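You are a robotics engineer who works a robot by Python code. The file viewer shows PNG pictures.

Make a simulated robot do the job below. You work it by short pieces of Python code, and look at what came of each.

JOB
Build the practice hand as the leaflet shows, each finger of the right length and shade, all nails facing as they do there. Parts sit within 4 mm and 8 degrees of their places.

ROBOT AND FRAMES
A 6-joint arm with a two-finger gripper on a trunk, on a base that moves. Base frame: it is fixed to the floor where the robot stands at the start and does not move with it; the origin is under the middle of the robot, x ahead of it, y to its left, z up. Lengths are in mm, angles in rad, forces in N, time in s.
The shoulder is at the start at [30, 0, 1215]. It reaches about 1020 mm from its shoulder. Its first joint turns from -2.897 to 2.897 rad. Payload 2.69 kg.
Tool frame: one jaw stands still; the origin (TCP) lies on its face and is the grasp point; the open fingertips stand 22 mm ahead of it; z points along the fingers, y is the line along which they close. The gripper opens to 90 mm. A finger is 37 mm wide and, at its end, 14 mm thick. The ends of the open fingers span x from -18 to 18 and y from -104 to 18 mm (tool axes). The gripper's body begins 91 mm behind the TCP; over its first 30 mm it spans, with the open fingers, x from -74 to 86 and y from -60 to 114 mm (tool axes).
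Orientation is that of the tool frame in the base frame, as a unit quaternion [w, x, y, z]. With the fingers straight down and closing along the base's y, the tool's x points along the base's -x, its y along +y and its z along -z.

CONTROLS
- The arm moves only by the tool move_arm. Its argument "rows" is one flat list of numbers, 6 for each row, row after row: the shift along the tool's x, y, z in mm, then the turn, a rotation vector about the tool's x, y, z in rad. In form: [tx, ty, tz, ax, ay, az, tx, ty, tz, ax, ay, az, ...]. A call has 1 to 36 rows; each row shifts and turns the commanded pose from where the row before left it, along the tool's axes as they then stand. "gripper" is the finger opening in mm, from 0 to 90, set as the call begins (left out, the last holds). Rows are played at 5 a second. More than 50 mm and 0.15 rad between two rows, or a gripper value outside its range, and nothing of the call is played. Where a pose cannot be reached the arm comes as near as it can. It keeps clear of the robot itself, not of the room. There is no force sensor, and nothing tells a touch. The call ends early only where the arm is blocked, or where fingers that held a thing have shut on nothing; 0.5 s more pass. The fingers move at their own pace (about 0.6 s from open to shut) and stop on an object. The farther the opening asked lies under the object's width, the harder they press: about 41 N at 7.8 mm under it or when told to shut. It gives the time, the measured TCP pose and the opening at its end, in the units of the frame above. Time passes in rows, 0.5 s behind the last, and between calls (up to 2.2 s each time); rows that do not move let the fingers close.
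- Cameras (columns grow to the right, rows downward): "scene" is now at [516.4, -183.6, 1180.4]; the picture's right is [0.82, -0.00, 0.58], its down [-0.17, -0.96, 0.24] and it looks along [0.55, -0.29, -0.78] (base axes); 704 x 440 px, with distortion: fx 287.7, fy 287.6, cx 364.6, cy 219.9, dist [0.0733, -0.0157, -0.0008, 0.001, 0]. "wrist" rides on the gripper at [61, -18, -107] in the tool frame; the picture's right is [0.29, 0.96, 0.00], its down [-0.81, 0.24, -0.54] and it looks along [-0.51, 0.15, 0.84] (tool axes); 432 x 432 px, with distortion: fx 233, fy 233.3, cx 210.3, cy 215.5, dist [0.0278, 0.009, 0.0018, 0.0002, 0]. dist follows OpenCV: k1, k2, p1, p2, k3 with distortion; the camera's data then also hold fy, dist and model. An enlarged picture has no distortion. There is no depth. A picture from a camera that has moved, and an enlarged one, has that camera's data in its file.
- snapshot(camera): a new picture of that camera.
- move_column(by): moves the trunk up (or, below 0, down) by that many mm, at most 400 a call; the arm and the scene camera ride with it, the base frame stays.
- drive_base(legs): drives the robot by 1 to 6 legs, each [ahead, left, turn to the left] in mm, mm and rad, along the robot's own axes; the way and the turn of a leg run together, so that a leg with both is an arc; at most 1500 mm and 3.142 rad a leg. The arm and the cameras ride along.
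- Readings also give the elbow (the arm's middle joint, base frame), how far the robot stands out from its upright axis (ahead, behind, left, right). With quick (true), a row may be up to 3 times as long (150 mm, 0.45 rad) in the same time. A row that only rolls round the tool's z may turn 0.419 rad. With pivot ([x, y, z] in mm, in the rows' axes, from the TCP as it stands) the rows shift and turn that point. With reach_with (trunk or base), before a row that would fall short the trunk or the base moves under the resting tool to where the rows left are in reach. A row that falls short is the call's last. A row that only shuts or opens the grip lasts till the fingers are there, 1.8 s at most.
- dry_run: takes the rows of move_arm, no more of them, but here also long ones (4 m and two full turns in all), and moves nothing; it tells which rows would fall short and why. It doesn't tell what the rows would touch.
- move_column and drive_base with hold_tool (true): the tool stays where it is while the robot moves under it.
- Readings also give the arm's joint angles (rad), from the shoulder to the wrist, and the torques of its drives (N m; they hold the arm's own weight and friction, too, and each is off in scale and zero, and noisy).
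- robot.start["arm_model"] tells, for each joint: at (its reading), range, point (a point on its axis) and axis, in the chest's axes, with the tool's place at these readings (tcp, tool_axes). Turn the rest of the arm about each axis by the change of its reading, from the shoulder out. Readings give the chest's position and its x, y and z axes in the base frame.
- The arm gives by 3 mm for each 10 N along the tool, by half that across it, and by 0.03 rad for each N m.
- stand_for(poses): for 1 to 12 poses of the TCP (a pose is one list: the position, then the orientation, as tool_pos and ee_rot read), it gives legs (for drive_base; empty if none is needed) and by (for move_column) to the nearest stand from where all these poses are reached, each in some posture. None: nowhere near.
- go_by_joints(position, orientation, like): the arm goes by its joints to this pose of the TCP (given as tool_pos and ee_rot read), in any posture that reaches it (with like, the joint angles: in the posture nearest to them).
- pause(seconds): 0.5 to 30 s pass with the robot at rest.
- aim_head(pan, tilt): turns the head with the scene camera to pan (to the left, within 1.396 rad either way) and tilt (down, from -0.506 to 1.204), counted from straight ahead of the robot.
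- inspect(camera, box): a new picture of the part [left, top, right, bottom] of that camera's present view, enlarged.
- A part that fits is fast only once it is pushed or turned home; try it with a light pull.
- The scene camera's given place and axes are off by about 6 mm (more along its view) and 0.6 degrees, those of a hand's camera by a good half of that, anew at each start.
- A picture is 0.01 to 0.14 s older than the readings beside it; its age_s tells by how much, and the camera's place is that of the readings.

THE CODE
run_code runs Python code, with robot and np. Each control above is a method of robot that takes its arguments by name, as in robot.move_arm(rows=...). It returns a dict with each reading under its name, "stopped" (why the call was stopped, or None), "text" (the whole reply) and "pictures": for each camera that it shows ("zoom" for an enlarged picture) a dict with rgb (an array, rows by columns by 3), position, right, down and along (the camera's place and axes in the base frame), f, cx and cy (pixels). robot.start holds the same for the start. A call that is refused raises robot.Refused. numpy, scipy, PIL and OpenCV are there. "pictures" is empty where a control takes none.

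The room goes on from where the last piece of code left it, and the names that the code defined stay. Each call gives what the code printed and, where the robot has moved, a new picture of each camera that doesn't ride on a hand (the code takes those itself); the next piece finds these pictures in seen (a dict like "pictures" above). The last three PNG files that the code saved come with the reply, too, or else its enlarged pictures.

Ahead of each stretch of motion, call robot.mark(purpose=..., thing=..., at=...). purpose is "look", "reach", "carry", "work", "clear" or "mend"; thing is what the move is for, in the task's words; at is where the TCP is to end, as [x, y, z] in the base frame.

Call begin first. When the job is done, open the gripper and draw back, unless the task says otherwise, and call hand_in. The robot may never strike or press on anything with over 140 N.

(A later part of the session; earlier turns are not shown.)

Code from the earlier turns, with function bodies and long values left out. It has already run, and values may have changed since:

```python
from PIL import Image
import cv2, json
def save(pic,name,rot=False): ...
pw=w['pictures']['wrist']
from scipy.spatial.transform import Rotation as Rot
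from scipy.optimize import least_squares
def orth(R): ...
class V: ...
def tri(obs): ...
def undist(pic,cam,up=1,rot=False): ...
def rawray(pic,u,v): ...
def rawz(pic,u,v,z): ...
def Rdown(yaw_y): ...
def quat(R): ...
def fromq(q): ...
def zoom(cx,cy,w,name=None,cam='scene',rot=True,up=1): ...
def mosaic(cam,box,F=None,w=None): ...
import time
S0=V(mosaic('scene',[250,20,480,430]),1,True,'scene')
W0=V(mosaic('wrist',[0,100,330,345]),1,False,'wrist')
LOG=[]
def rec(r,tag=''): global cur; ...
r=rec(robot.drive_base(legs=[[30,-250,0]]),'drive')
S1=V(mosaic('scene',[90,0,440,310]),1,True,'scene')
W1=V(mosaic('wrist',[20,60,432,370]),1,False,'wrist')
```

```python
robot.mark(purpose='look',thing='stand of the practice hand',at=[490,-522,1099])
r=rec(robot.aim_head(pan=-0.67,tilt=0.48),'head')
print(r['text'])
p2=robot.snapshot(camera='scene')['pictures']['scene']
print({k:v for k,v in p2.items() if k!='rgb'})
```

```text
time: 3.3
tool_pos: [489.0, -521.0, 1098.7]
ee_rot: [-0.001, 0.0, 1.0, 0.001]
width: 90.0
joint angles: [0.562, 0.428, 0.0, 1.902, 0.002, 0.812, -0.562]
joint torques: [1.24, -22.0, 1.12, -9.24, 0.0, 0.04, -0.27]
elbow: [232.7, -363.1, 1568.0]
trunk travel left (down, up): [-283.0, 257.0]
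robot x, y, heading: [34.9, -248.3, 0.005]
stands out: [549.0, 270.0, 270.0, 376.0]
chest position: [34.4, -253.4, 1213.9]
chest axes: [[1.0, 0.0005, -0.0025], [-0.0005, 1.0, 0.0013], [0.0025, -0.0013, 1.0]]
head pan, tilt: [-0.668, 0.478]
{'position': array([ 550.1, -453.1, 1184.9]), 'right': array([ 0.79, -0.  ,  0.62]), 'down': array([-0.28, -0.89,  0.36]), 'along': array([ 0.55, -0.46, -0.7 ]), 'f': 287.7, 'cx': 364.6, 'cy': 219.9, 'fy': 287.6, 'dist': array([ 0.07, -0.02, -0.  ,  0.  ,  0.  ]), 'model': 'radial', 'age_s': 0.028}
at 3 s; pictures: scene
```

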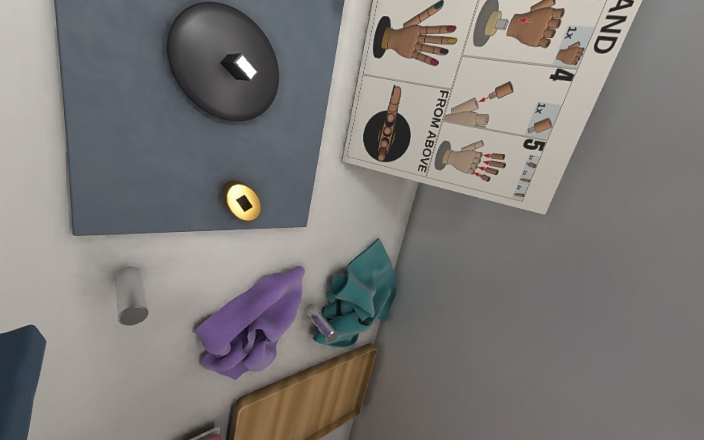

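```python
S2=V(mosaic('scene',[60,0,560,240]),1,True,'scene');S2.rd=LOG[-1][1]
VW={'S0':S0,'S1':S1,'W0':W0,'W1':W1}
OBS={}
OBS['S0']=dict(pb1=(1700,1058),pb2=(1738,1091),pt1=(1789,980),pt2=(1831,1014),pt3=(1866,962),pt4=(1824,930),c1=(2209,1066),c2=(2250,1038),c3=(2284,1077),c4=(2243,1106),
 Ma=(1118,778),Mb=(1103,870),Mc=(1091,904),Md=(274,686),Ta=(1066,1104),Tb=(1047,1224),Td=(82,1035),Lbr=(1891,632),Fbr=(1873,608),Lbl=(629,314),Fbl=(662,300),Pbl=(1534,521),Ptl=(1679,117),Ptr=(2047,219),
 idx=(1020,306),mid=(1114,324),ring=(1204,359),lit=(1293,393),thumb=(894,376),m1=(361,554),m2=(546,634),m3=(720,637),m4=(887,712),m5=(1071,687),matFR=(2234,818))
k=1821/1820
OBS['S1']={n:(u*k,v*k) for n,(u,v) in dict(pb1=(777,1047),pb2=(816,1090),pt1=(776,972),pt2=(821,1019),pt3=(906,943),pt4=(862,898),c1=(1495,1037),c2=(1566,997),c3=(1597,1047),c4=(1526,1090),Ma=(66,692),Mc=(19,852),Lbr=(1298,478),Fbr=(1271,449),Pbl=(845,348),lit=(172,213),ring=(46,170),matFR=(1683,701)).items()}
OBS['W0']=dict(pb1=(579,572),pb2=(555,542),pt1=(517,645),pt2=(491,611),pt3=(434,634),Ta=(1091,706),Tb=(1135,645),Ma=(965,879),Mb=(1001,829),Lbr=(180,797),Fbr=(192,826),Pbl=(515,961),Lbl=(1155,1205),Fbl=(1136,1217),m5=(1012,980),m4=(1122,973),idx=(968,1240),mid=(909,1222),ring=(850,1190),lit=(788,1157),thumb=(1048,1188))
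k=2423/2211
OBS['W1']={n:(u*k,v*k) for n,(u,v) in dict(c1=(734,704),c2=(674,708),c3=(667,674),c4=(728,671),Lbr=(699,1028),Fbr=(713,1053),Pbl=(956,1166),Ptl=(856,1480),Ptr=(570,1376),Ta=(1553,956),Tb=(1609,906),Td=(1941,1121),Mb=(1441,1059),Md=(1767,1243),m4=(1542,1183),m3=(1624,1248),m2=(1676,1256),m1=(1754,1317),matFR=(476,824)).items()}
def rv(x): return Rot.from_rotvec(x).as_matrix()
def BA(verbose=True):
    global PTS,MNT
    names=sorted({n for o in OBS.values() for n in o if sum(n in oo for oo in OBS.values())>=2})
    vs=list(OBS)
    x0=np.concatenate([np.zeros(12+6*len(vs))]+[tri([(VW[v],OBS[v][n]) for v in vs if n in OBS[v]])[0] for n in names])
    def setv(x):
        for i,vn in enumerate(vs):
            v=VW[vn];m=x[:6] if v.cam=='scene' else x[6:12];e=x[12+6*i:18+6*i]
            v.p=v.p0+v.R0@m[:3]+e[:3]; v.R=rv(e[3:]/1000)@v.R0@rv(m[3:]/1000)@v.Q
    def res(x):
        setv(x);P=dict(zip(names,x[12+6*len(vs):].reshape(-1,3)))
        r=[x[:3]/6,x[3:6]/8,x[6:9]/3,x[9:12]/4.5]
        for i,vn in enumerate(vs):
            e=x[12+6*i:18+6*i];r+=[e[:3]/.5,e[3:]/1.2]
        for vn in vs:
            ns=[n for n in OBS[vn] if n in P]
            r.append((VW[vn].proj([P[n] for n in ns])-np.array([OBS[vn][n] for n in ns])).ravel())
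        return np.concatenate(r)
    s=least_squares(res,x0,loss='soft_l1',f_scale=2);setv(s.x)
    sd=np.sqrt(np.diag(np.linalg.inv(s.jac.T@s.jac)))
    PTS=dict(zip(names,s.x[12+6*len(vs):].reshape(-1,3)));MNT=s.x[:12]
    print('mount',s.x[:12],'\nsd',sd[:12])
    for i,vn in enumerate(vs):
        e={n:np.linalg.norm(VW[vn].proj(PTS[n])-uv) for n,uv in OBS[vn].items() if n in PTS}
        print(vn,s.x[12+6*i:18+6*i],'rms %.2f'%np.sqrt(np.mean(np.square(list(e.values())))),{n:round(float(x),1) for n,x in e.items() if x>2})
    if verbose:
        for n,d in zip(names,sd[12+6*len(vs):].reshape(-1,3)): print(n,PTS[n],d)
BA()
zc=np.mean([PTS['c%d'%i][2] for i in (1,2,3,4)])
print([S1.onz(u,v,zc) for u,v in [(1437,1065),(1560,953),(1650,1030),(1530,1140),(1470,993),(1620,1103)]])
```

```text
mount [-4.12 -7.71 -6.64  1.79 -2.76  4.86 -2.47  0.49  0.53  0.36 -1.84 -3.38] 
sd [2.87 3.12 2.92 2.43 4.05 2.72 3.09 2.75 2.8  3.93 2.4  2.44]
S0 [ 0.06  0.02  0.01 -0.22  0.22  0.11] rms 0.65 {}
S1 [-0.1   0.04 -0.01  0.32 -0.19 -0.18] rms 0.42 {}
W0 [ 0.01 -0.02  0.07 -0.17 -0.88 -0.55] rms 0.74 {}
W1 [ 0.02 -0.04 -0.07 -0.06  0.83  0.69] rms 0.82 {'Ptl': 2.4}
Fbl [ 924.67 -179.41  800.07] [4.35 3.41 4.25]
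Fbr [ 806.51 -563.03  803.62] [3.46 3.35 3.46]
Lbl [ 932.32 -169.55  786.21] [4.57 3.43 4.46]
Lbr [ 800.82 -571.25  797.18] [3.48 3.36 3.47]
Ma [ 738.56 -290.18  816.68] [3.33 3.28 3.29]
Mb [ 711.72 -282.05  817.26] [3.31 3.28 3.25]
Mc [ 711.44 -282.39  799.98] [3.34 3.28 3.28]
Md [769.73 -90.79 815.86] [3.5  3.37 3.57]
Pbl [ 841.37 -449.15  803.13] [3.47 3.33 3.48]
Ptl [ 903.87 -467.38  914.69] [3.36 3.32 3.5 ]
Ptr [ 869.03 -581.35  916.01] [3.35 3.33 3.43]
Ta [ 652.68 -264.28  816.6 ] [3.27 3.26 3.18]
Tb [ 625.88 -256.22  816.76] [3.25 3.26 3.15]
Td [683.93 -64.34 814.96] [3.4  3.36 3.5 ]
c1 [ 636.38 -580.59  820.11] [3.27 3.27 3.22]
c2 [ 643.29 -599.53  820.33] [3.28 3.28 3.24]
c3 [ 631.55 -603.6   820.47] [3.27 3.28 3.24]
c4 [ 624.54 -584.53  820.44] [3.26 3.27 3.21]
idx [ 814.68 -259.14  906.04] [3.43 3.28 3.46]
lit [ 789.9  -322.32  906.27] [3.2  3.26 3.27]
m1 [ 778.22 -113.42  854.4 ] [3.42 3.34 3.48]
m2 [ 766.22 -151.99  840.95] [3.39 3.32 3.43]
m3 [ 754.63 -190.34  855.42] [3.32 3.29 3.35]
m4 [ 742.84 -228.79  841.51] [3.31 3.28 3.31]
m5 [ 731.83 -267.04  867.26] [3.31 3.26 3.34]
matFR [ 724.3  -665.96  799.82] [3.43 3.39 3.44]
mid [ 806.25 -279.91  909.73] [3.38 3.27 3.41]
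pb1 [ 651.68 -429.26  815.83] [3.26 3.25 3.16]
pb2 [ 642.34 -436.56  816.19] [3.25 3.25 3.15]
pt1 [ 651.72 -428.94  860.45] [3.17 3.23 3.1 ]
pt2 [ 642.59 -436.54  860.14] [3.17 3.23 3.09]
pt3 [ 655.15 -452.12  860.04] [3.18 3.23 3.11]
pt4 [ 664.43 -444.56  859.89] [3.18 3.23 3.13]
ring [ 798.12 -301.05  907.92] [3.21 3.26 3.29]
thumb [ 822.92 -233.74  873.1 ] [3.54 3.3  3.57]
[array([ 632.06, -565.49,  820.34]), array([ 653.45, -600.74,  820.34]), array([ 634.16, -617.45,  820.34]), array([ 614.45, -582.55,  820.34]), array([ 646.61, -576.83,  820.34]), array([ 619.52, -605.4 ,  820.34])]
at 3 s; pictures: 155_zoom.png, 156_zoom.png, 157_zoom.png
```

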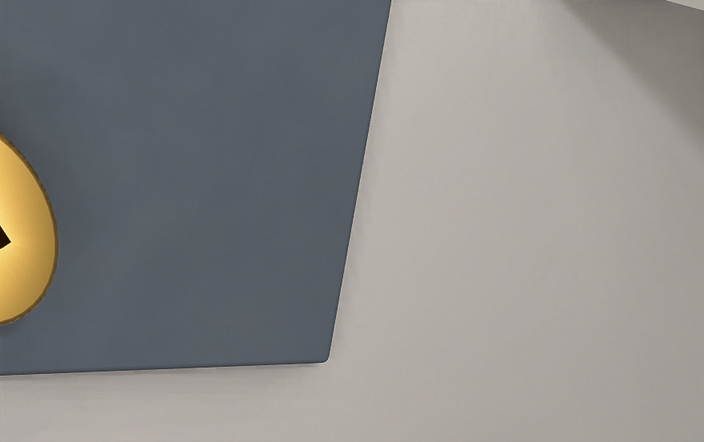

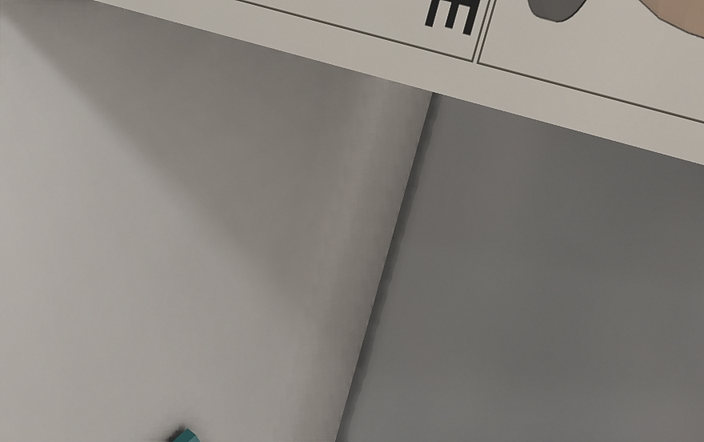

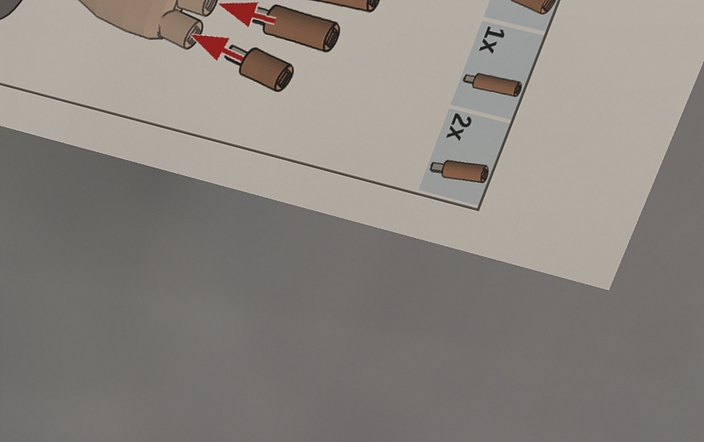

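```python
CMD=[np.array([489.5,-521.4,1098.7]),Rdown(90)]
def plan(wps,step=45,astep=0.135,blend=25,start=None,ease=True):
    P=[(start or CMD)[0]]+[np.array(w[0],float) for w in wps];Rs=[(start or CMD)[1]]+[w[1] for w in wps]
    st=[w[2] if len(w)>2 else step for w in wps]
    dp=[];dR=[];tt=[0]
    # dense path with time stamps (in rows)
    for i in range(len(wps)):
        L=np.linalg.norm(P[i+1]-P[i]);w=Rot.from_matrix(Rs[i].T@Rs[i+1]).as_rotvec()
        tt.append(tt[-1]+max(L/st[i],np.linalg.norm(w)/astep,1e-3))
    def at(t):
        t=min(max(t,0),tt[-1]);i=min(np.searchsorted(tt,t,side='right')-1,len(wps)-1);s=(t-tt[i])/(tt[i+1]-tt[i])
        return P[i]+(P[i+1]-P[i])*s,Rs[i]@rv(s*Rot.from_matrix(Rs[i].T@Rs[i+1]).as_rotvec())
    T=tt[-1]
    if ease and T>2:
        n=int(np.ceil(T+1));w=np.ones(n);w[0]=w[-1]=.5
    else:
        n=int(np.ceil(T-1e-6));w=np.ones(n)
    ts=np.cumsum(w)/w.sum()*T
    return [at(t) for t in ts]
def torows(ps):
    p,R=CMD;rows=[]
    for q,Q in ps:
        rows+=list(R.T@(q-p))+list(Rot.from_matrix(R.T@Q).as_rotvec());p,R=q,Q
    return [float(x) for x in rows]
def show(r):
    e=CMD[1].T@(np.array(r['tool_pos'])-CMD[0]);a=Rot.from_matrix(CMD[1].T@fromq(r['ee_rot'])).as_rotvec()*1000
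    print('t',r['time'],'pos',r['tool_pos'],'err(tool)',e,'mrad',a,'w',r['width'],'stop',r['stopped'],'\n  tq',r['joint torques'],'q',r['joint angles'],'trunk',r['trunk travel left (down, up)'])
def play(ps,grip=None,tag='',extra=0):
    rows=torows(ps)+[0.]*6*extra
    kw={} if grip is None else dict(gripper=float(grip))
    r=robot.move_arm(rows=rows,**kw)
    if ps: CMD[0],CMD[1]=ps[-1][0].copy(),ps[-1][1].copy()
    r['cmd']=(CMD[0].copy(),CMD[1].copy());rec(r,tag);show(r);return r
def go(wps,grip=None,tag='',extra=0,**kw): return play(plan(wps,**kw),grip,tag,extra)
def dry(wps,**kw): 
    ps=plan(wps,**kw);print(len(ps),'rows',robot.dry_run(rows=torows(ps))['text'])
def mark(p,t,at): robot.mark(purpose=p,thing=t,at=[round(float(x),1) for x in at])
Rc=Rdown(20.1);Pc=np.array([633.9,-592.1,935])+Rc[:,1]*25
dry([(Pc,Rc)])
mark('reach','gold wrist collar',[Pc[0],Pc[1],826])
r=go([(Pc,Rc)],grip=58,tag='hover collar')
print(r['text']);print(r['pictures'].keys())
for c in ('scene','wrist'):
    q=robot.snapshot(camera=c)['pictures'][c];print(c,q['position'],Rc.T@(q['position']-np.array(r['tool_pos'])))
Image.fromarray(q['rgb']).resize((864,864),Image.LANCZOS).save('a.png')
```

```text
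11 rows every row is in reach
t 6.7 pos [657.9, -582.1, 937.3] err(tool) [ 1.14  0.97 -2.3 ] mrad [-0.49  2.78 -0.17] w 58.2 stop None 
  tq [2.05, -31.33, 1.44, -9.68, -0.02, 0.14, -0.26] q [0.508, 1.026, 0.0, 1.251, 0.002, 0.864, 0.712] trunk [-283.0, 257.0]
time: 6.7
tool_pos: [657.9, -582.1, 937.3]
ee_rot: [-0.001, 0.573, 0.82, 0.001]
width: 58.2
joint angles: [0.508, 1.026, 0.0, 1.251, 0.002, 0.864, 0.712]
joint torques: [2.05, -31.33, 1.44, -9.68, -0.02, 0.14, -0.26]
elbow: [380.7, -428.3, 1393.4]
joints allow a turn about the tool's z of: [2.269, -3.665]
trunk travel left (down, up): [-283.0, 257.0]
robot x, y, heading: [34.9, -248.3, 0.005]
stands out: [746.0, 270.0, 270.0, 389.0]
chest position: [34.8, -253.5, 1214.2]
chest axes: [[1.0, 0.0005, -0.0036], [-0.0004, 1.0, 0.0018], [0.0036, -0.0018, 1.0]]
head pan, tilt: [-0.668, 0.478]
dict_keys([])
scene [ 741.1 -616.3 1022.8] [-60.71  66.38 -85.5 ]
wrist [ 618.5 -530.4 1042.6] [  62.09  -19.23 -105.3 ]
at 7 s; pictures: scene, a.png
```

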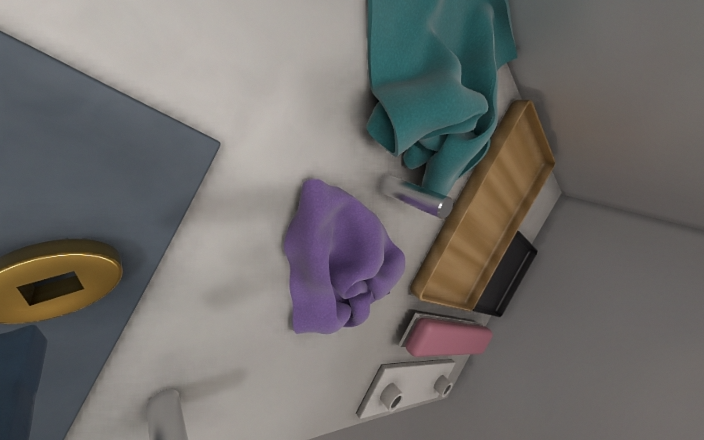

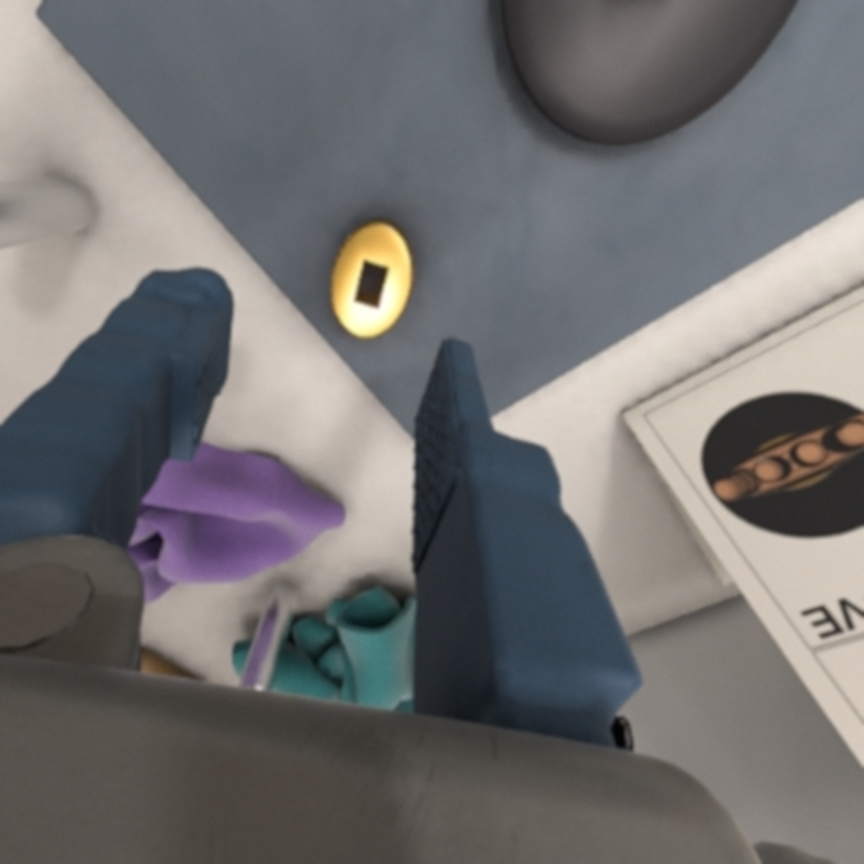

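```python
mark('look','gold wrist collar',CMD[0])
r=robot.aim_head(pan=-0.52,tilt=0.35);r['cmd']=(CMD[0].copy(),CMD[1].copy());rec(r,'head');show(r);print(r['head pan, tilt'],r['stands out'])
def shot(name,cam,box,w=None):
    v=V(mosaic(cam,box,w=w),1,cam=='scene',cam);v.rd=LOG[-1][1];v.k=len(LOG)-1;VW[name]=v;return v
def small(v,name,s=0.5):
    Image.fromarray(v.im).resize((int(v.im.shape[1]*s),int(v.im.shape[0]*s)),Image.LANCZOS).save(name)
W3=shot('W3','wrist',[0,0,432,370]);S3=shot('S3','scene',[0,0,500,440])
small(W3,'a.png');small(S3,'b.png',0.4)
```

```text
t 7.8 pos [657.8, -582.1, 936.8] err(tool) [ 1.18  0.88 -1.8 ] mrad [-0.49  2.78 -0.17] w 58.2 stop None 
  tq [1.04, -32.17, 1.58, -8.95, 0.03, 0.03, -0.28] q [0.508, 1.026, 0.0, 1.251, 0.002, 0.864, 0.712] trunk [-283.0, 257.0]
[-0.52, 0.351] [754.0, 270.0, 270.0, 390.0]
at 8 s; pictures: scene, a.png, b.png
```

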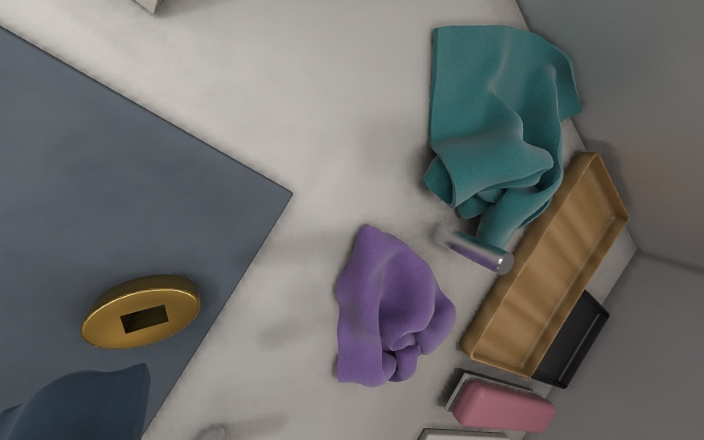

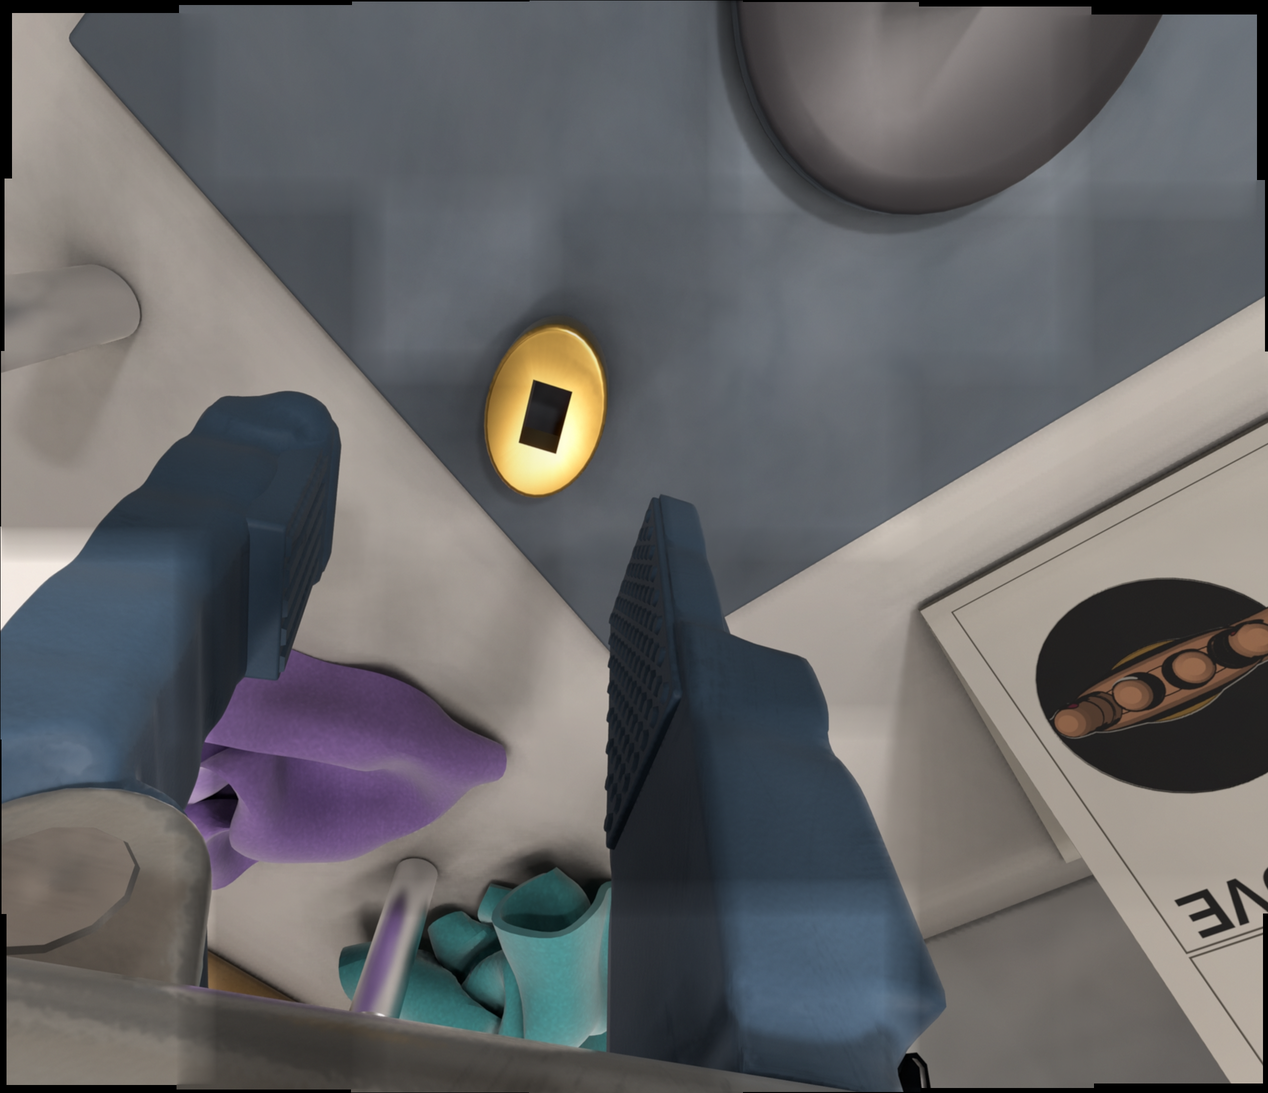

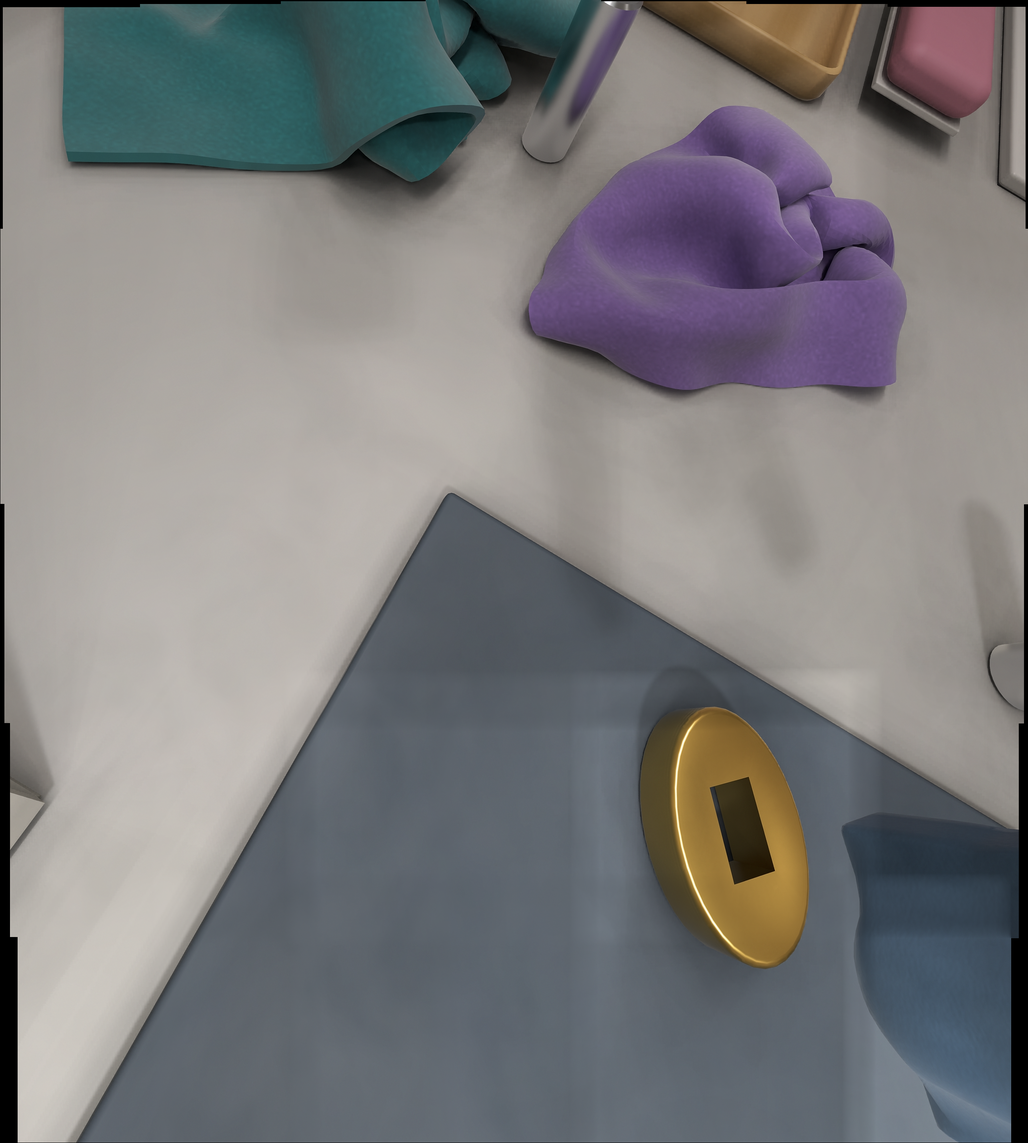

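```python
VW['S2']=S2
S0.k=W0.k=0;S1.k=W1.k=1;S2.k=2
for s,w in ((S0,W0),(S1,W1),(S3,W3)):
    Rt=fromq(w.rd['ee_rot']);pt=np.array(w.rd['tool_pos'])
    print('w in tool',Rt.T@(w.p0-pt),Rot.from_matrix(Rt.T@w.R0).as_rotvec()*1000,'s in tool',Rt.T@(s.p0-pt),Rot.from_matrix(Rt.T@s.R0).as_rotvec()*1000,'s in w',w.R0.T@(s.p0-w.p0),Rot.from_matrix(w.R0.T@s.R0).as_rotvec()*1000)
for v in (W3,S3): print({n:v.proj(PTS[n]) for n in ('c1','c2','c3','c4','Lbr','matFR')})
print(robot.start['text'])
```

```text
w in tool [  63.71  -17.69 -106.61] [-483.4  -361.39 1242.52] s in tool [-56.34  85.56 -81.84] [  919.77   433.28 -2877.11] s in w [ 64.38 109.07  98.21] [-386.52 -358.29 1789.09]
w in tool [  63.31  -17.78 -105.45] [-486.14 -362.46 1242.31] s in tool [-57.44  85.82 -80.87] [  918.01   433.64 -2878.05] s in w [ 64.49 109.54  98.79] [-384.11 -361.99 1787.72]
w in tool [  62.23  -19.02 -105.24] [-482.2  -362.3  1239.67] s in tool [-49.65  79.22 -75.6 ] [  773.63   519.77 -2907.24] s in w [61.68 98.84 97.32] [-333.33 -477.46 1774.89]
{'c1': array([1137.96,  781.1 ]), 'c2': array([1106.03,  905.14]), 'c3': array([1030.59,  881.87]), 'c4': array([1059.09,  754.67]), 'Lbr': array([1839.4 , 1221.55]), 'matFR': array([1254.88, 1348.12])}
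{'c1': array([1754.86, 2345.34]), 'c2': array([1696.46, 2087.2 ]), 'c3': array([1801.45, 2058.85]), 'c4': array([1866.17, 2311.44]), 'Lbr': array([ -76.96, 2134.79]), 'matFR': array([1039.57, 1290.67])}
time: 0.0
tool_pos: [459.9, -269.0, 1098.5]
ee_rot: [-0.001, 0.0, 1.0, 0.001]
width: 90.0
joint angles: [0.562, 0.426, 0.0, 1.904, 0.0, 0.81, -0.562]
joint torques: [1.35, -21.77, 1.19, -9.45, 0.05, 0.11, -0.23]
elbow: [202.5, -105.9, 1569.1]
trunk travel left (down, up): [-284.0, 256.0]
robot x, y, heading: [1.5, 3.4, -0.003]
stands out: [545.0, 270.0, 270.0, 376.0]
chest position: [3.7, -1.7, 1214.2]
chest axes: [[1.0, 0.0, -0.0025], [0.0, 1.0, 0.0013], [0.0025, -0.0013, 1.0]]
head pan, tilt: [-0.618, 0.298]
at 8 s; pictures: none, as the robot has not moved
```

```python
from scipy.ndimage import map_coordinates, gaussian_filter1d
from scipy.sparse import lil_matrix
def Rz(a): return rv([0,0,a])
EZ=np.array([0,0,1.])
def seg(a,b,n=10,m=0.1):
    a=np.asarray(a,float);b=np.asarray(b,float);t=np.linspace(m,1-m,n)[:,None]
    return a+(b-a)*t,np.tile((b-a)/np.linalg.norm(b-a),(n,1))
def rect(c,R,a,b,n=8,m=0.15):
    C=[c+R@np.array([sx*a,sy*b,0]) for sx,sy in ((1,1),(-1,1),(-1,-1),(1,-1))]
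    s=[seg(C[i],C[(i+1)%4],n,m) for i in range(4)]
    return np.vstack([x[0] for x in s]),np.vstack([x[1] for x in s])
def ell(c,R,a,b=None,n=36,t0=0,t1=2*np.pi):
    b=a if b is None else b;t=t0+(t1-t0)*(np.arange(n)+.5)/n
    X=c+np.outer(a*np.cos(t),R[:,0])+np.outer(b*np.sin(t),R[:,1]);T=np.outer(-a*np.sin(t),R[:,0])+np.outer(b*np.cos(t),R[:,1])
    return X,T/np.linalg.norm(T,axis=1)[:,None]
def findedge(v,X,T,s,kind='e',thr=2.0):
    uv=v.proj(X);t=v.proj(X+T*0.2)-uv;t/=np.linalg.norm(t,axis=1)[:,None]+1e-12;n=np.stack([-t[:,1],t[:,0]],1)
    H,Wd=v.im.shape[:2];S=s+4
    ok=(((X-v.p)@v.R[:,2])>20)&(uv[:,0]>S+4)&(uv[:,0]<Wd-S-5)&(uv[:,1]>S+4)&(uv[:,1]<H-S-5)
    uvc=np.where(ok[:,None],uv,50)
    if getattr(v,'mask',None) is not None: ok&=v.mask[uvc[:,1].astype(int),uvc[:,0].astype(int)]>0
    d=np.arange(-S,S+.01,0.5);ta=np.array([-3,-1.5,0,1.5,3])
    G=uvc[:,None,None,:]+d[None,:,None,None]*n[:,None,None,:]+ta[None,None,:,None]*t[:,None,None,:]
    pr=np.stack([map_coordinates(v.im[...,c],[G[...,1],G[...,0]],order=1,output=np.float32).mean(2) for c in range(3)],-1)
    ok&=pr.sum(-1).min(1)>1
    if kind=='l': g=np.maximum(gaussian_filter1d(pr.mean(-1),2.5,axis=1,order=2),0)*8
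    else: g=np.sqrt((gaussian_filter1d(pr,2.0,axis=1,order=1)**2).mean(-1))*2
    pk=np.zeros_like(g,bool);pk[:,1:-1]=(g[:,1:-1]>=g[:,:-2])&(g[:,1:-1]>g[:,2:])
    sc=np.where(pk&(np.abs(d)<=s)[None]&(g>thr),np.sqrt(g)*np.exp(-.5*(d/(0.8*s))**2)[None],0)
    i=sc.argmax(1).clip(1,len(d)-2);a=np.arange(len(X));ok&=sc.max(1)>0
    y0,y1,y2=g[a,i-1],g[a,i],g[a,i+1];off=d[i]+0.5*np.clip(.5*(y0-y2)/np.minimum(y0-2*y1+y2,-1e-9),-1,1)
    return ok,uv+off[:,None]*n,n
# ---- static objects: fn(params, cam position) -> list of (X,T,kind,sigma_px)
def o_rack(q,c):
    R=Rz(q[3]/1000);a,b=q[4],q[5];C=[q[:3]+R@np.array([sx*a,sy*b,0]) for sx,sy in ((1,1),(-1,1),(-1,-1),(1,-1))]
    return [seg(C[i],C[(i+1)%4],30 if i%2==0 else 6,0.02 if i%2==0 else .15)+('e',.5) for i in range(4)]
def o_mat(q,c): return [rect(q[:3],Rz(q[3]/1000),q[4],q[5],30,0.03)+('e',4.)]
def o_post(q,c):
    R=Rz(q[3]/1000)
    return [rect(q[:3],R,q[4],q[5],6)+('e',.5),rect(q[:3]-EZ*q[7],R,q[4]+q[6],q[5]+q[6],6)+('e',.5)]
def o_collar(q,c): return [rect(q[:3],Rz(q[3]/1000),q[4],q[5],8)+('e',.4)]
def o_leaf(q,c):
    R=Rz(q[3]/1000)@rv([q[4]/1000,0,0]);f=lambda a,b:q[:3]+R@np.array([a,b,0]);w,h,gx,gy=q[5:9];out=[]
    Wt=4*w+3*gx;Ht=2*h+gy
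    out+=[seg(f(0,0),f(-Wt,0),40,.01),seg(f(0,0),f(0,Ht),30,.02),seg(f(-Wt,0),f(-Wt,Ht),30,.02),seg(f(0,Ht),f(-Wt,Ht),30,.01)]
    out=[o+('l',.5) for o in out]
    m=q[9:12]
    out+=[seg(f(m[0],-m[1]),f(m[0],Ht),30,.02)+('e',.7),seg(f(m[0],-m[1]),f(-Wt-m[2],-m[1]),30,.02)+('e',1.),seg(f(-Wt-m[2],-m[1]),f(-Wt-m[2],Ht),30,.02)+('e',1.)]
    if FINE:
        for i in (1,2,3):
            for x in (-(i*w+(i-1)*gx),-i*(w+gx)): out.append(seg(f(x,0),f(x,h),8,.05)+('l',.7))
        for y in (h,h+gy): out.append(seg(f(0,y),f(-Wt,y),24,.01)+('l',.7))
    return out
FINE=False
OBS['W3']={n:(2*u+.5,2*v+.5) for n,(u,v) in dict(c1=(572,392),c2=(556,453),c3=(519,443),c4=(533,379),Lbr=(919,608),Fbr=(952,613),Ptr=(1186,953),matNR=(68,38)).items()}
OBS['S3']={n:(2.5*u+.75,2.5*v+.75) for n,(u,v) in dict(c1=(734,884),c2=(710,787),c3=(749,777),c4=(775,871),Lbr=(45,802),matFR=(451,491)).items()}
OBS['S1']['matNR']=(1729,1958);OBS['W1']['matNR']=(808*2423/2211,171*2423/2211)
for v in ('S0','W0'): OBS[v].pop('Lbl',None)
BA(False)
for n in ('c1','c3','pt1','pt3','Fbr','Fbl','Ptr','Ptl','Pbl','matFR','matNR','Mb','Md','Ma','Tb','Td','Ta'): print(n,PTS[n])
```

```text
mount [-5.78 -6.87 -7.52  2.67 -3.08  5.87 -2.73 -0.81 -1.33  1.24 -0.47 -1.83] 
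sd [1.75 1.36 2.28 1.96 2.24 2.25 0.89 1.65 2.37 2.22 1.75 2.06]
S0 [-0.04  0.01  0.23 -0.32  0.08 -0.17] rms 0.79 {'Lbr': 3.1}
S1 [-0.19 -0.08 -0.01  0.22  0.14 -0.59] rms 0.58 {}
W0 [ 0.13  0.1  -0.04 -0.04 -0.8  -0.45] rms 0.67 {}
W1 [ 0.09 -0.11 -0.35 -0.12  1.21  0.78] rms 0.80 {'Ptl': 2.3}
W3 [-0.14  0.2   0.42 -0.24 -0.12 -0.21] rms 1.89 {'Lbr': 4.9}
S3 [ 0.15 -0.12 -0.24 -0.06 -0.33  0.67] rms 0.47 {}
c1 [ 634.15 -580.95  819.64]
c3 [ 629.43 -604.21  819.89]
pt1 [ 649.58 -429.29  860.21]
pt3 [ 652.99 -452.49  859.77]
Fbr [ 804.47 -563.5   803.1 ]
Fbl [ 922.57 -179.73  800.23]
Ptr [ 867.01 -582.14  915.56]
Ptl [ 901.85 -468.02  914.38]
Pbl [ 839.3  -449.57  802.72]
matFR [ 721.98 -666.37  799.26]
matNR [ 474.28 -591.99  798.56]
Mb [ 709.55 -282.25  817.38]
Md [767.52 -91.13 816.46]
Ma [ 736.56 -290.46  816.52]
Tb [ 623.69 -256.34  817.04]
Td [681.68 -64.73 815.85]
Ta [ 650.49 -264.43  816.84]
at 8 s; pictures: none, as the robot has not moved
```

```python
PR={}
def solve(blocks,free,iters=6,cov=False,P=None):
    P=PR if P is None else P
    idx={};n=0
    for k in free: idx[k]=slice(n,n+len(P[k]));n+=len(P[k])
    for it in range(iters):
        H=np.eye(n)*1e-6;g=np.zeros(n)
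        for keys,fn,rob in blocks:
            ks=[k for k in keys if k in idx]
            if not ks: continue
            args=[P[k].copy() for k in keys];r=fn(*args)
            if len(r)==0: continue
            cols=[];ii=[]
            for k in ks:
                a=args[keys.index(k)]
                for j in range(len(a)):
                    a[j]+=1e-3;cols.append((fn(*args)-r)/1e-3);a[j]-=1e-3;ii.append(idx[k].start+j)
            J=np.array(cols).T;w=1/(1+(r/rob)**2) if rob else np.ones(len(r))
            H[np.ix_(ii,ii)]+=J.T@(J*w[:,None]);g[ii]+=J.T@(r*w)
        d=-np.linalg.solve(H,g)
        for k in free: P[k]=P[k]+d[idx[k]]
        if np.abs(d).max()<2e-3: break
    sd=np.sqrt(np.diag(np.linalg.inv(H)))
    return {k:sd[idx[k]] for k in free}
def stpose(k,d=None):
    rd=LOG[k][1];d=PR.get('st%d'%k,np.zeros(6)) if d is None else d
    return np.array(rd['tool_pos'])+d[:3],rv(d[3:]/1000)@fromq(rd['ee_rot'])
def campose(k,d,c):
    p,R=stpose(k,d);return p+R@c[:3],R@rv(c[3:]/1000)
def camkey(v): return 'cw' if v.cam=='wrist' else ('csA' if v.k<2 else 'csB' if v.k==2 else 'cs')
def upd(v):
    PR.setdefault('st%d'%v.k,np.zeros(6))
    v.p,R=campose(v.k,None,PR[camkey(v)]);v.R=R@v.Q
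def projp(v,p,R,X):
    q=(X-p)@(R@v.Q);return np.stack([v.f*q[:,0]/q[:,2]+v.cx,v.f*q[:,1]/q[:,2]+v.cy],-1)
def nrm(v,pts,s): return (np.array(pts,float)*s-[v.cx,v.cy])/v.f
MASKW=[nrm(W3,[(650,488),(700,497),(735,625),(812,652),(838,750),(955,1000),(940,1060),(1500,1150),(1500,1500),(-200,1500),(-200,780),(190,785),(220,860),(218,980),(600,1040),(598,670)],2)]
MASKS=[nrm(S3,[(836,828),(875,806),(1200,835),(1200,1300),(930,1300),(915,1090),(848,985)],2.5)]
MJ58=nrm(W3,[(215,388),(320,385),(350,440),(335,580),(290,690),(200,820),(-100,820),(-100,680)],2)
def setmask(v):
    m=np.full(v.im.shape[:2],255,np.uint8);ps=[]
    if v.cam=='wrist':
        mj=MJ58.copy();sh=(58-v.rd['width'])*0.009;mj[:5,0]+=sh;mj[:5,1]+=sh*np.array([.2,.2,.2,.2,.05]);mj[5,0]+=max(sh,0)*.8;ps=MASKW+[mj]
    elif v.k>2: ps=MASKS
    for p in ps: cv2.fillPoly(m,[(p*v.f+[v.cx,v.cy]).astype(np.int32)],0)
    v.mask=m
def relpose(v):
    p,R=stpose(v.k,np.zeros(6));return np.r_[R.T@(v.p-p),Rot.from_matrix(R.T@v.R@v.Q.T).as_rotvec()*1000]
S2.p=S2.p0+S2.R0@MNT[:3];S2.R=S2.R0@rv(MNT[3:6]/1000)@S2.Q
PR.update(cw=relpose(W3),csA=relpose(S0),csB=relpose(S2),cs=relpose(S3),ms=MNT[:6].copy(),mw=MNT[6:].copy())
def ang(d): return np.arctan2(d[1],d[0])*1000
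def rackinit(a,b,d):
    L=np.linalg.norm(PTS[d]-PTS[b]);return np.r_[(PTS[a]+PTS[d])/2,ang(PTS[d]-PTS[b]),L/2,14]
PR['rackM']=rackinit('Ma','Mb','Md');PR['rackT']=rackinit('Ta','Tb','Td')
nl=W0.onz(1706,808,799);PR['mat']=np.r_[(nl+PTS['matFR'])/2,ang(nl-PTS['matNR']),np.linalg.norm(nl-PTS['matNR'])/2,129.3]
PR['post']=np.r_[(PTS['pt1']+PTS['pt3'])/2+EZ*1.4,ang(PTS['pt2']-PTS['pt3']),8.6,4.6,1.4,1.4]
PR['collar']=np.r_[(PTS['c1']+PTS['c3'])/2,ang(PTS['c1']-PTS['c2']),10.15,6.2]
Wt=np.linalg.norm(PTS['Fbl']-PTS['Fbr']);wl=np.linalg.norm(PTS['Pbl']-PTS['Fbr']);hl=np.linalg.norm(PTS['Ptr']-PTS['Fbr'])
print(Wt,wl,hl)
ex=(PTS['Fbr']-PTS['Fbl'])/Wt;ey=PTS['Ptr']-PTS['Fbr'];ey-=ex*(ey@ex);ey/=np.linalg.norm(ey);RL=np.array([ex,ey,np.cross(ex,ey)]).T;print(RL)
def rectify(v,o,R,x0,x1,y0,y1,s):
    xs=np.arange(x0,x1,1/s);ys=np.arange(y1,y0,-1/s);X=o+xs[None,:,None]*R[:,0]+ys[:,None,None]*R[:,1]
    uv=v.proj(X).astype(np.float32);return cv2.remap(v.im,uv[...,0],uv[...,1],cv2.INTER_CUBIC)
a=rectify(S0,PTS['Fbr'],RL,-430,20,-20,310,3);b=rectify(S2,PTS['Fbr'],RL,-430,20,-20,310,3)
Image.fromarray(np.where(a.sum(-1,keepdims=True)>0,a,b)).save('a.png')
```

```text
401.54410381458194 119.13475623573946 130.01933918034462
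[[-0.29  0.48 -0.83]
 [-0.96 -0.14  0.26]
 [ 0.01  0.86  0.5 ]]
at 8 s; pictures: a.png
```

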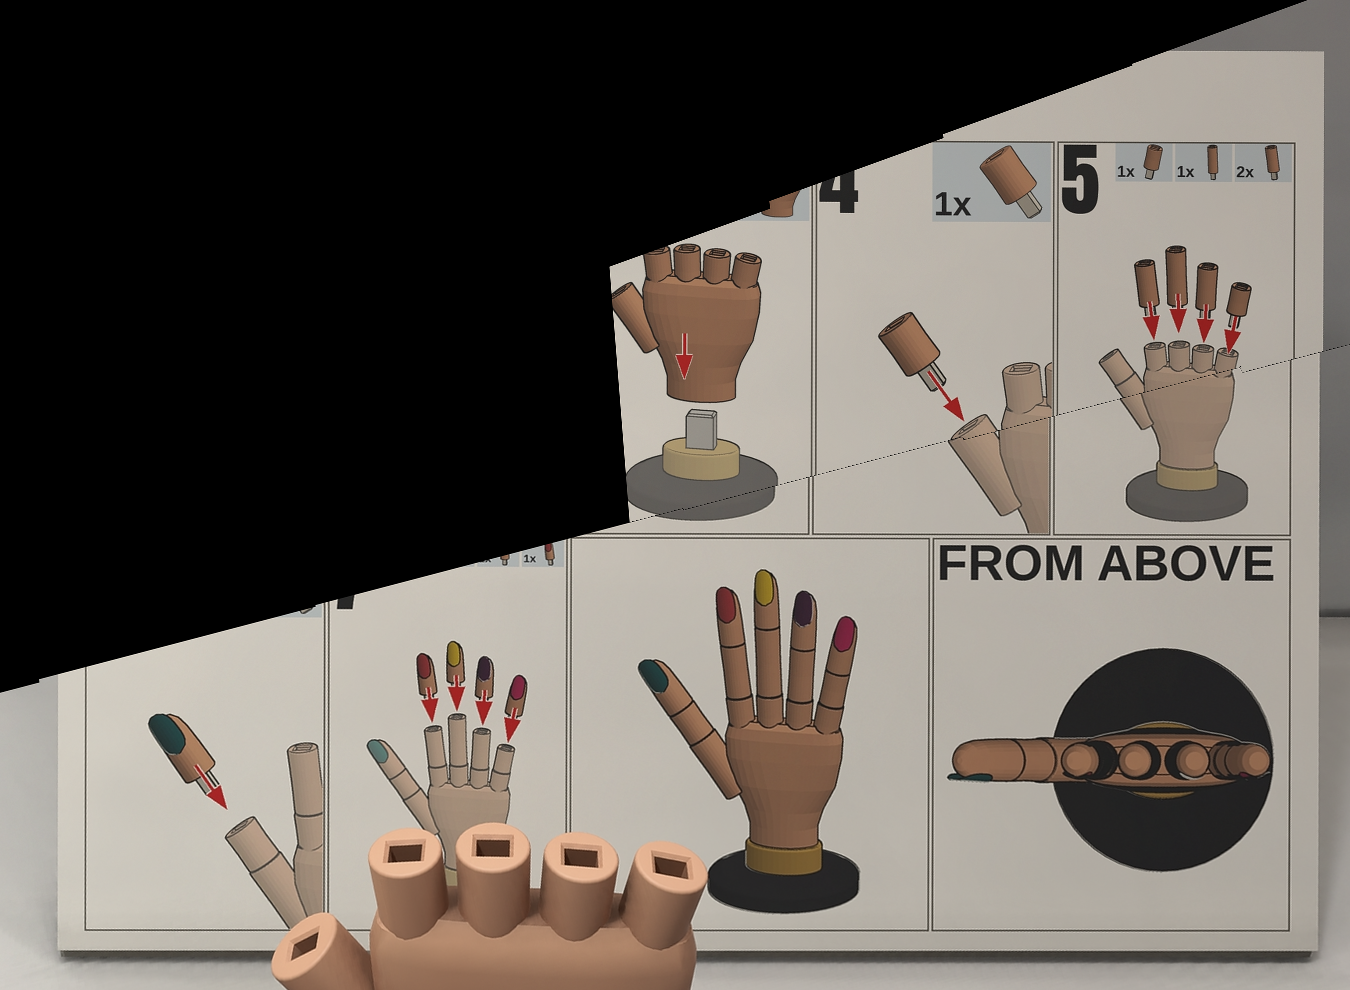

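```python
def o_leaf(q,c):
    R=Rz(q[3]/1000)@rv([q[4]/1000,0,0]);f=lambda a,b:q[:3]+R@np.array([a,b,0]);Wt,h,g=q[5:8];Ht=2*h+g;pt=(Wt+g)/5
    out=[seg(f(0,0),f(-Wt,0),40,.01),seg(f(0,0),f(0,Ht),30,.02),seg(f(-Wt,0),f(-Wt,Ht),30,.02),seg(f(0,Ht),f(-Wt,Ht),30,.01)]
    out=[o+('l',.5) for o in out]
    m=q[8:11]
    out+=[seg(f(m[0],-m[1]),f(m[0],Ht),30,.02)+('e',.7),seg(f(m[0],-m[1]),f(-Wt-m[2],-m[1]),30,.02)+('e',1.5),seg(f(-Wt-m[2],-m[1]),f(-Wt-m[2],Ht),30,.02)+('e',1.)]
    if FINE:
        for ii,y0,y1 in (((1.5,3,4),0,h),((1,2,3,4),h+g,h+100)):
            for i in ii:
                for x in (-i*pt,-i*pt+g): out.append(seg(f(x,y0),f(x,y1),8,.05)+('l',.8))
        for y in (h,h+g): out.append(seg(f(0,y),f(-Wt,y),24,.01)+('l',.8))
    return out
PR['leaf']=np.r_[PTS['Fbr']-EZ*1.0,ang(ex),np.arcsin(ey[2])*1000,401.4,130,1.4,9.8,6.6,9.5]
OBJ=dict(rackM=o_rack,rackT=o_rack,mat=o_mat,post=o_post,collar=o_collar,leaf=o_leaf)
def allX(fn,q,c): return np.vstack([o[0] for o in fn(q,c)])
def measure(v,fn,q,s,thr=2.0):
    os_=fn(q,v.p);res=[findedge(v,X,T,s,kind,thr) for X,T,kind,sg in os_]
    sg=np.concatenate([np.broadcast_to(o[3],len(o[0])) for o in os_])
    ok=np.concatenate([r[0] for r in res])&(sg<50)
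    return ok,np.vstack([r[1] for r in res])[ok],np.vstack([r[2] for r in res])[ok],sg[ok]
def edgeblock(v,on,s,rob):
    ok,m,n,sg=measure(v,OBJ[on],PR[on],s)
    if ok.sum()==0: return None
    cache={}
    def fn(d,c,q):
        p,R=campose(v.k,d,c);key=q.tobytes()
        if key not in cache:
            if len(cache)>40: cache.clear()
            cache[key]=allX(OBJ[on],q,v.p)[ok]
        return ((projp(v,p,R,cache[key])-m)*n).sum(1)/sg
    v.meas=getattr(v,'meas',{});v.meas[on]=(m,n,fn,sg)
    return (['st%d'%v.k,camkey(v),on],fn,rob)
def priors(vs):
    B=[(['ms'],lambda m:m/np.array([6,6,8,8,8,8.]),0),(['mw'],lambda m:m/np.array([3,3,4,4.5,4.5,4.5]),0)]
    for k in {v.k for v in vs}: B.append((['st%d'%k],lambda d:d/np.array([.6,.6,.6,1.8,1.8,1.8]),0))
    for v in vs:
        def fn(d,c,m,v=v):
            p,R=campose(v.k,d,c)
            return np.r_[(p-v.p0-v.R0@m[:3])/.7,Rot.from_matrix(R@(v.R0@rv(m[3:]/1000)).T).as_rotvec()*1000/2]
        B.append((['st%d'%v.k,camkey(v),'mw' if v.cam=='wrist' else 'ms'],fn,0))
    return B
def calib(vs,sched=((14,8),(8,4),(4,2),(3,2)),objs=None,cams=True):
    for s,rob in sched:
        B=priors(vs)
        for v in vs:
            upd(v)
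            if not hasattr(v,'mask'): setmask(v)
            B+=[b for b in (edgeblock(v,on,s,rob) for on in v.objs) if b]
        free=sorted({k for b in B for k in b[0] if k.startswith('st') and k[2:].isdigit() or (cams and k in('cw','cs','csA','csB','ms','mw')) or (k in OBJ and (objs is None or k in objs))})
        sd=solve(B,free,4)
    return sd
def report(vs):
    for v in vs:
        out=[]
        for on,(m,n,fn,sg) in v.meas.items():
            if on not in v.objs: continue
            r=fn(PR['st%d'%v.k],PR[camkey(v)],PR[on])*sg;out.append('%s %d %.2f'%(on,len(r),np.median(np.abs(r))))
        print(v.cam[0],v.k,PR['st%d'%v.k],'; '.join(out))
CV=[S0,W0,S1,W1,S2,S3,W3]
for v in CV: v.objs=list(OBJ)
t=time.time();sd=calib(CV);FINE=True;sd=calib(CV,((2.5,2),));print(time.time()-t)
report(CV)
for k in sd:
    if not k.startswith('st'): print(k,PR[k],sd[k][:6])
```

```text
2.0267553329467773
s 0 [-0.4   0.3   0.43  0.75 -1.5  -0.05] rackM 61 0.07; rackT 62 0.07; mat 74 0.12; post 36 0.18; collar 32 0.05; leaf 191 0.11
w 0 [-0.4   0.3   0.43  0.75 -1.5  -0.05] rackM 28 0.12; rackT 15 0.22; mat 36 0.22; post 48 0.11; leaf 103 0.14
s 1 [-0.12  0.12 -0.32  0.65 -0.17  0.18] rackM 7 0.04; mat 58 0.18; post 48 0.07; collar 32 0.07; leaf 106 0.06
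w 1 [-0.12  0.12 -0.32  0.65 -0.17  0.18] rackM 43 0.12; rackT 49 0.06; mat 96 0.60; collar 32 0.37; leaf 112 0.17
s 2 [ 0.  0. -0. -0.  0. -0.] mat 55 0.67; post 36 0.23; collar 32 0.16; leaf 162 0.21
s 4 [-0.22 -0.64 -0.11  1.09  1.89 -0.13] mat 32 0.98; collar 32 0.08; leaf 2 0.68
w 4 [-0.22 -0.64 -0.11  1.09  1.89 -0.13] mat 39 0.17; collar 32 0.13; leaf 58 0.09
collar [ 633.31 -592.53  820.75 1914.63   10.25    6.23] [0.6  0.56 2.81 2.23 0.02 0.01]
cs [  -42.15    90.02   -78.9    774.68   507.4  -2900.02] [0.85 0.9  2.73 3.29 2.83 2.17]
csA [  -49.93    94.95   -83.99   916.85   426.98 -2871.43] [0.78 0.84 2.73 2.08 1.81 2.  ]
csB [  -56.17    80.45   -89.11   944.43   664.87 -2744.11] [0.86 0.9  2.76 3.11 2.76 2.57]
cw [  63.71  -20.32 -108.41 -484.46 -363.69 1241.85] [0.65 0.69 2.72 1.32 1.4  2.03]
leaf [  806.65  -563.59   804.46 -1866.05  1046.26   401.73   130.77     1.41     9.75     6.81     9.23] [0.84 0.79 2.82 1.8  1.11 0.72]
mat [ 684.11 -351.85  799.63 1275.6   290.26  130.3 ] [0.83 0.8  2.84 1.85 0.53 0.25]
ms [-3.73 -7.6  -9.38  1.63 -2.46  8.42] [1.65 1.16 2.11 1.47 1.41 1.69]
mw [-1.86  0.38 -2.86 -1.21 -0.96  0.23] [0.71 1.52 2.32 1.33 1.49 1.81]
post [ 652.93 -439.45  862.64 2247.48    9.49    5.11    0.      0.  ] [0.68 0.68 2.8  2.95 0.02 0.02]
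rackM [ 754.24 -190.05  818.78 1275.66  100.11   14.06] [1.07 1.06 2.82 1.81 0.18 0.03]
rackT [ 667.99 -163.85  818.68 1275.97  100.12   14.02] [1.03 1.03 2.82 1.8  0.19 0.03]
at 8 s; pictures: none, as the robot has not moved
```

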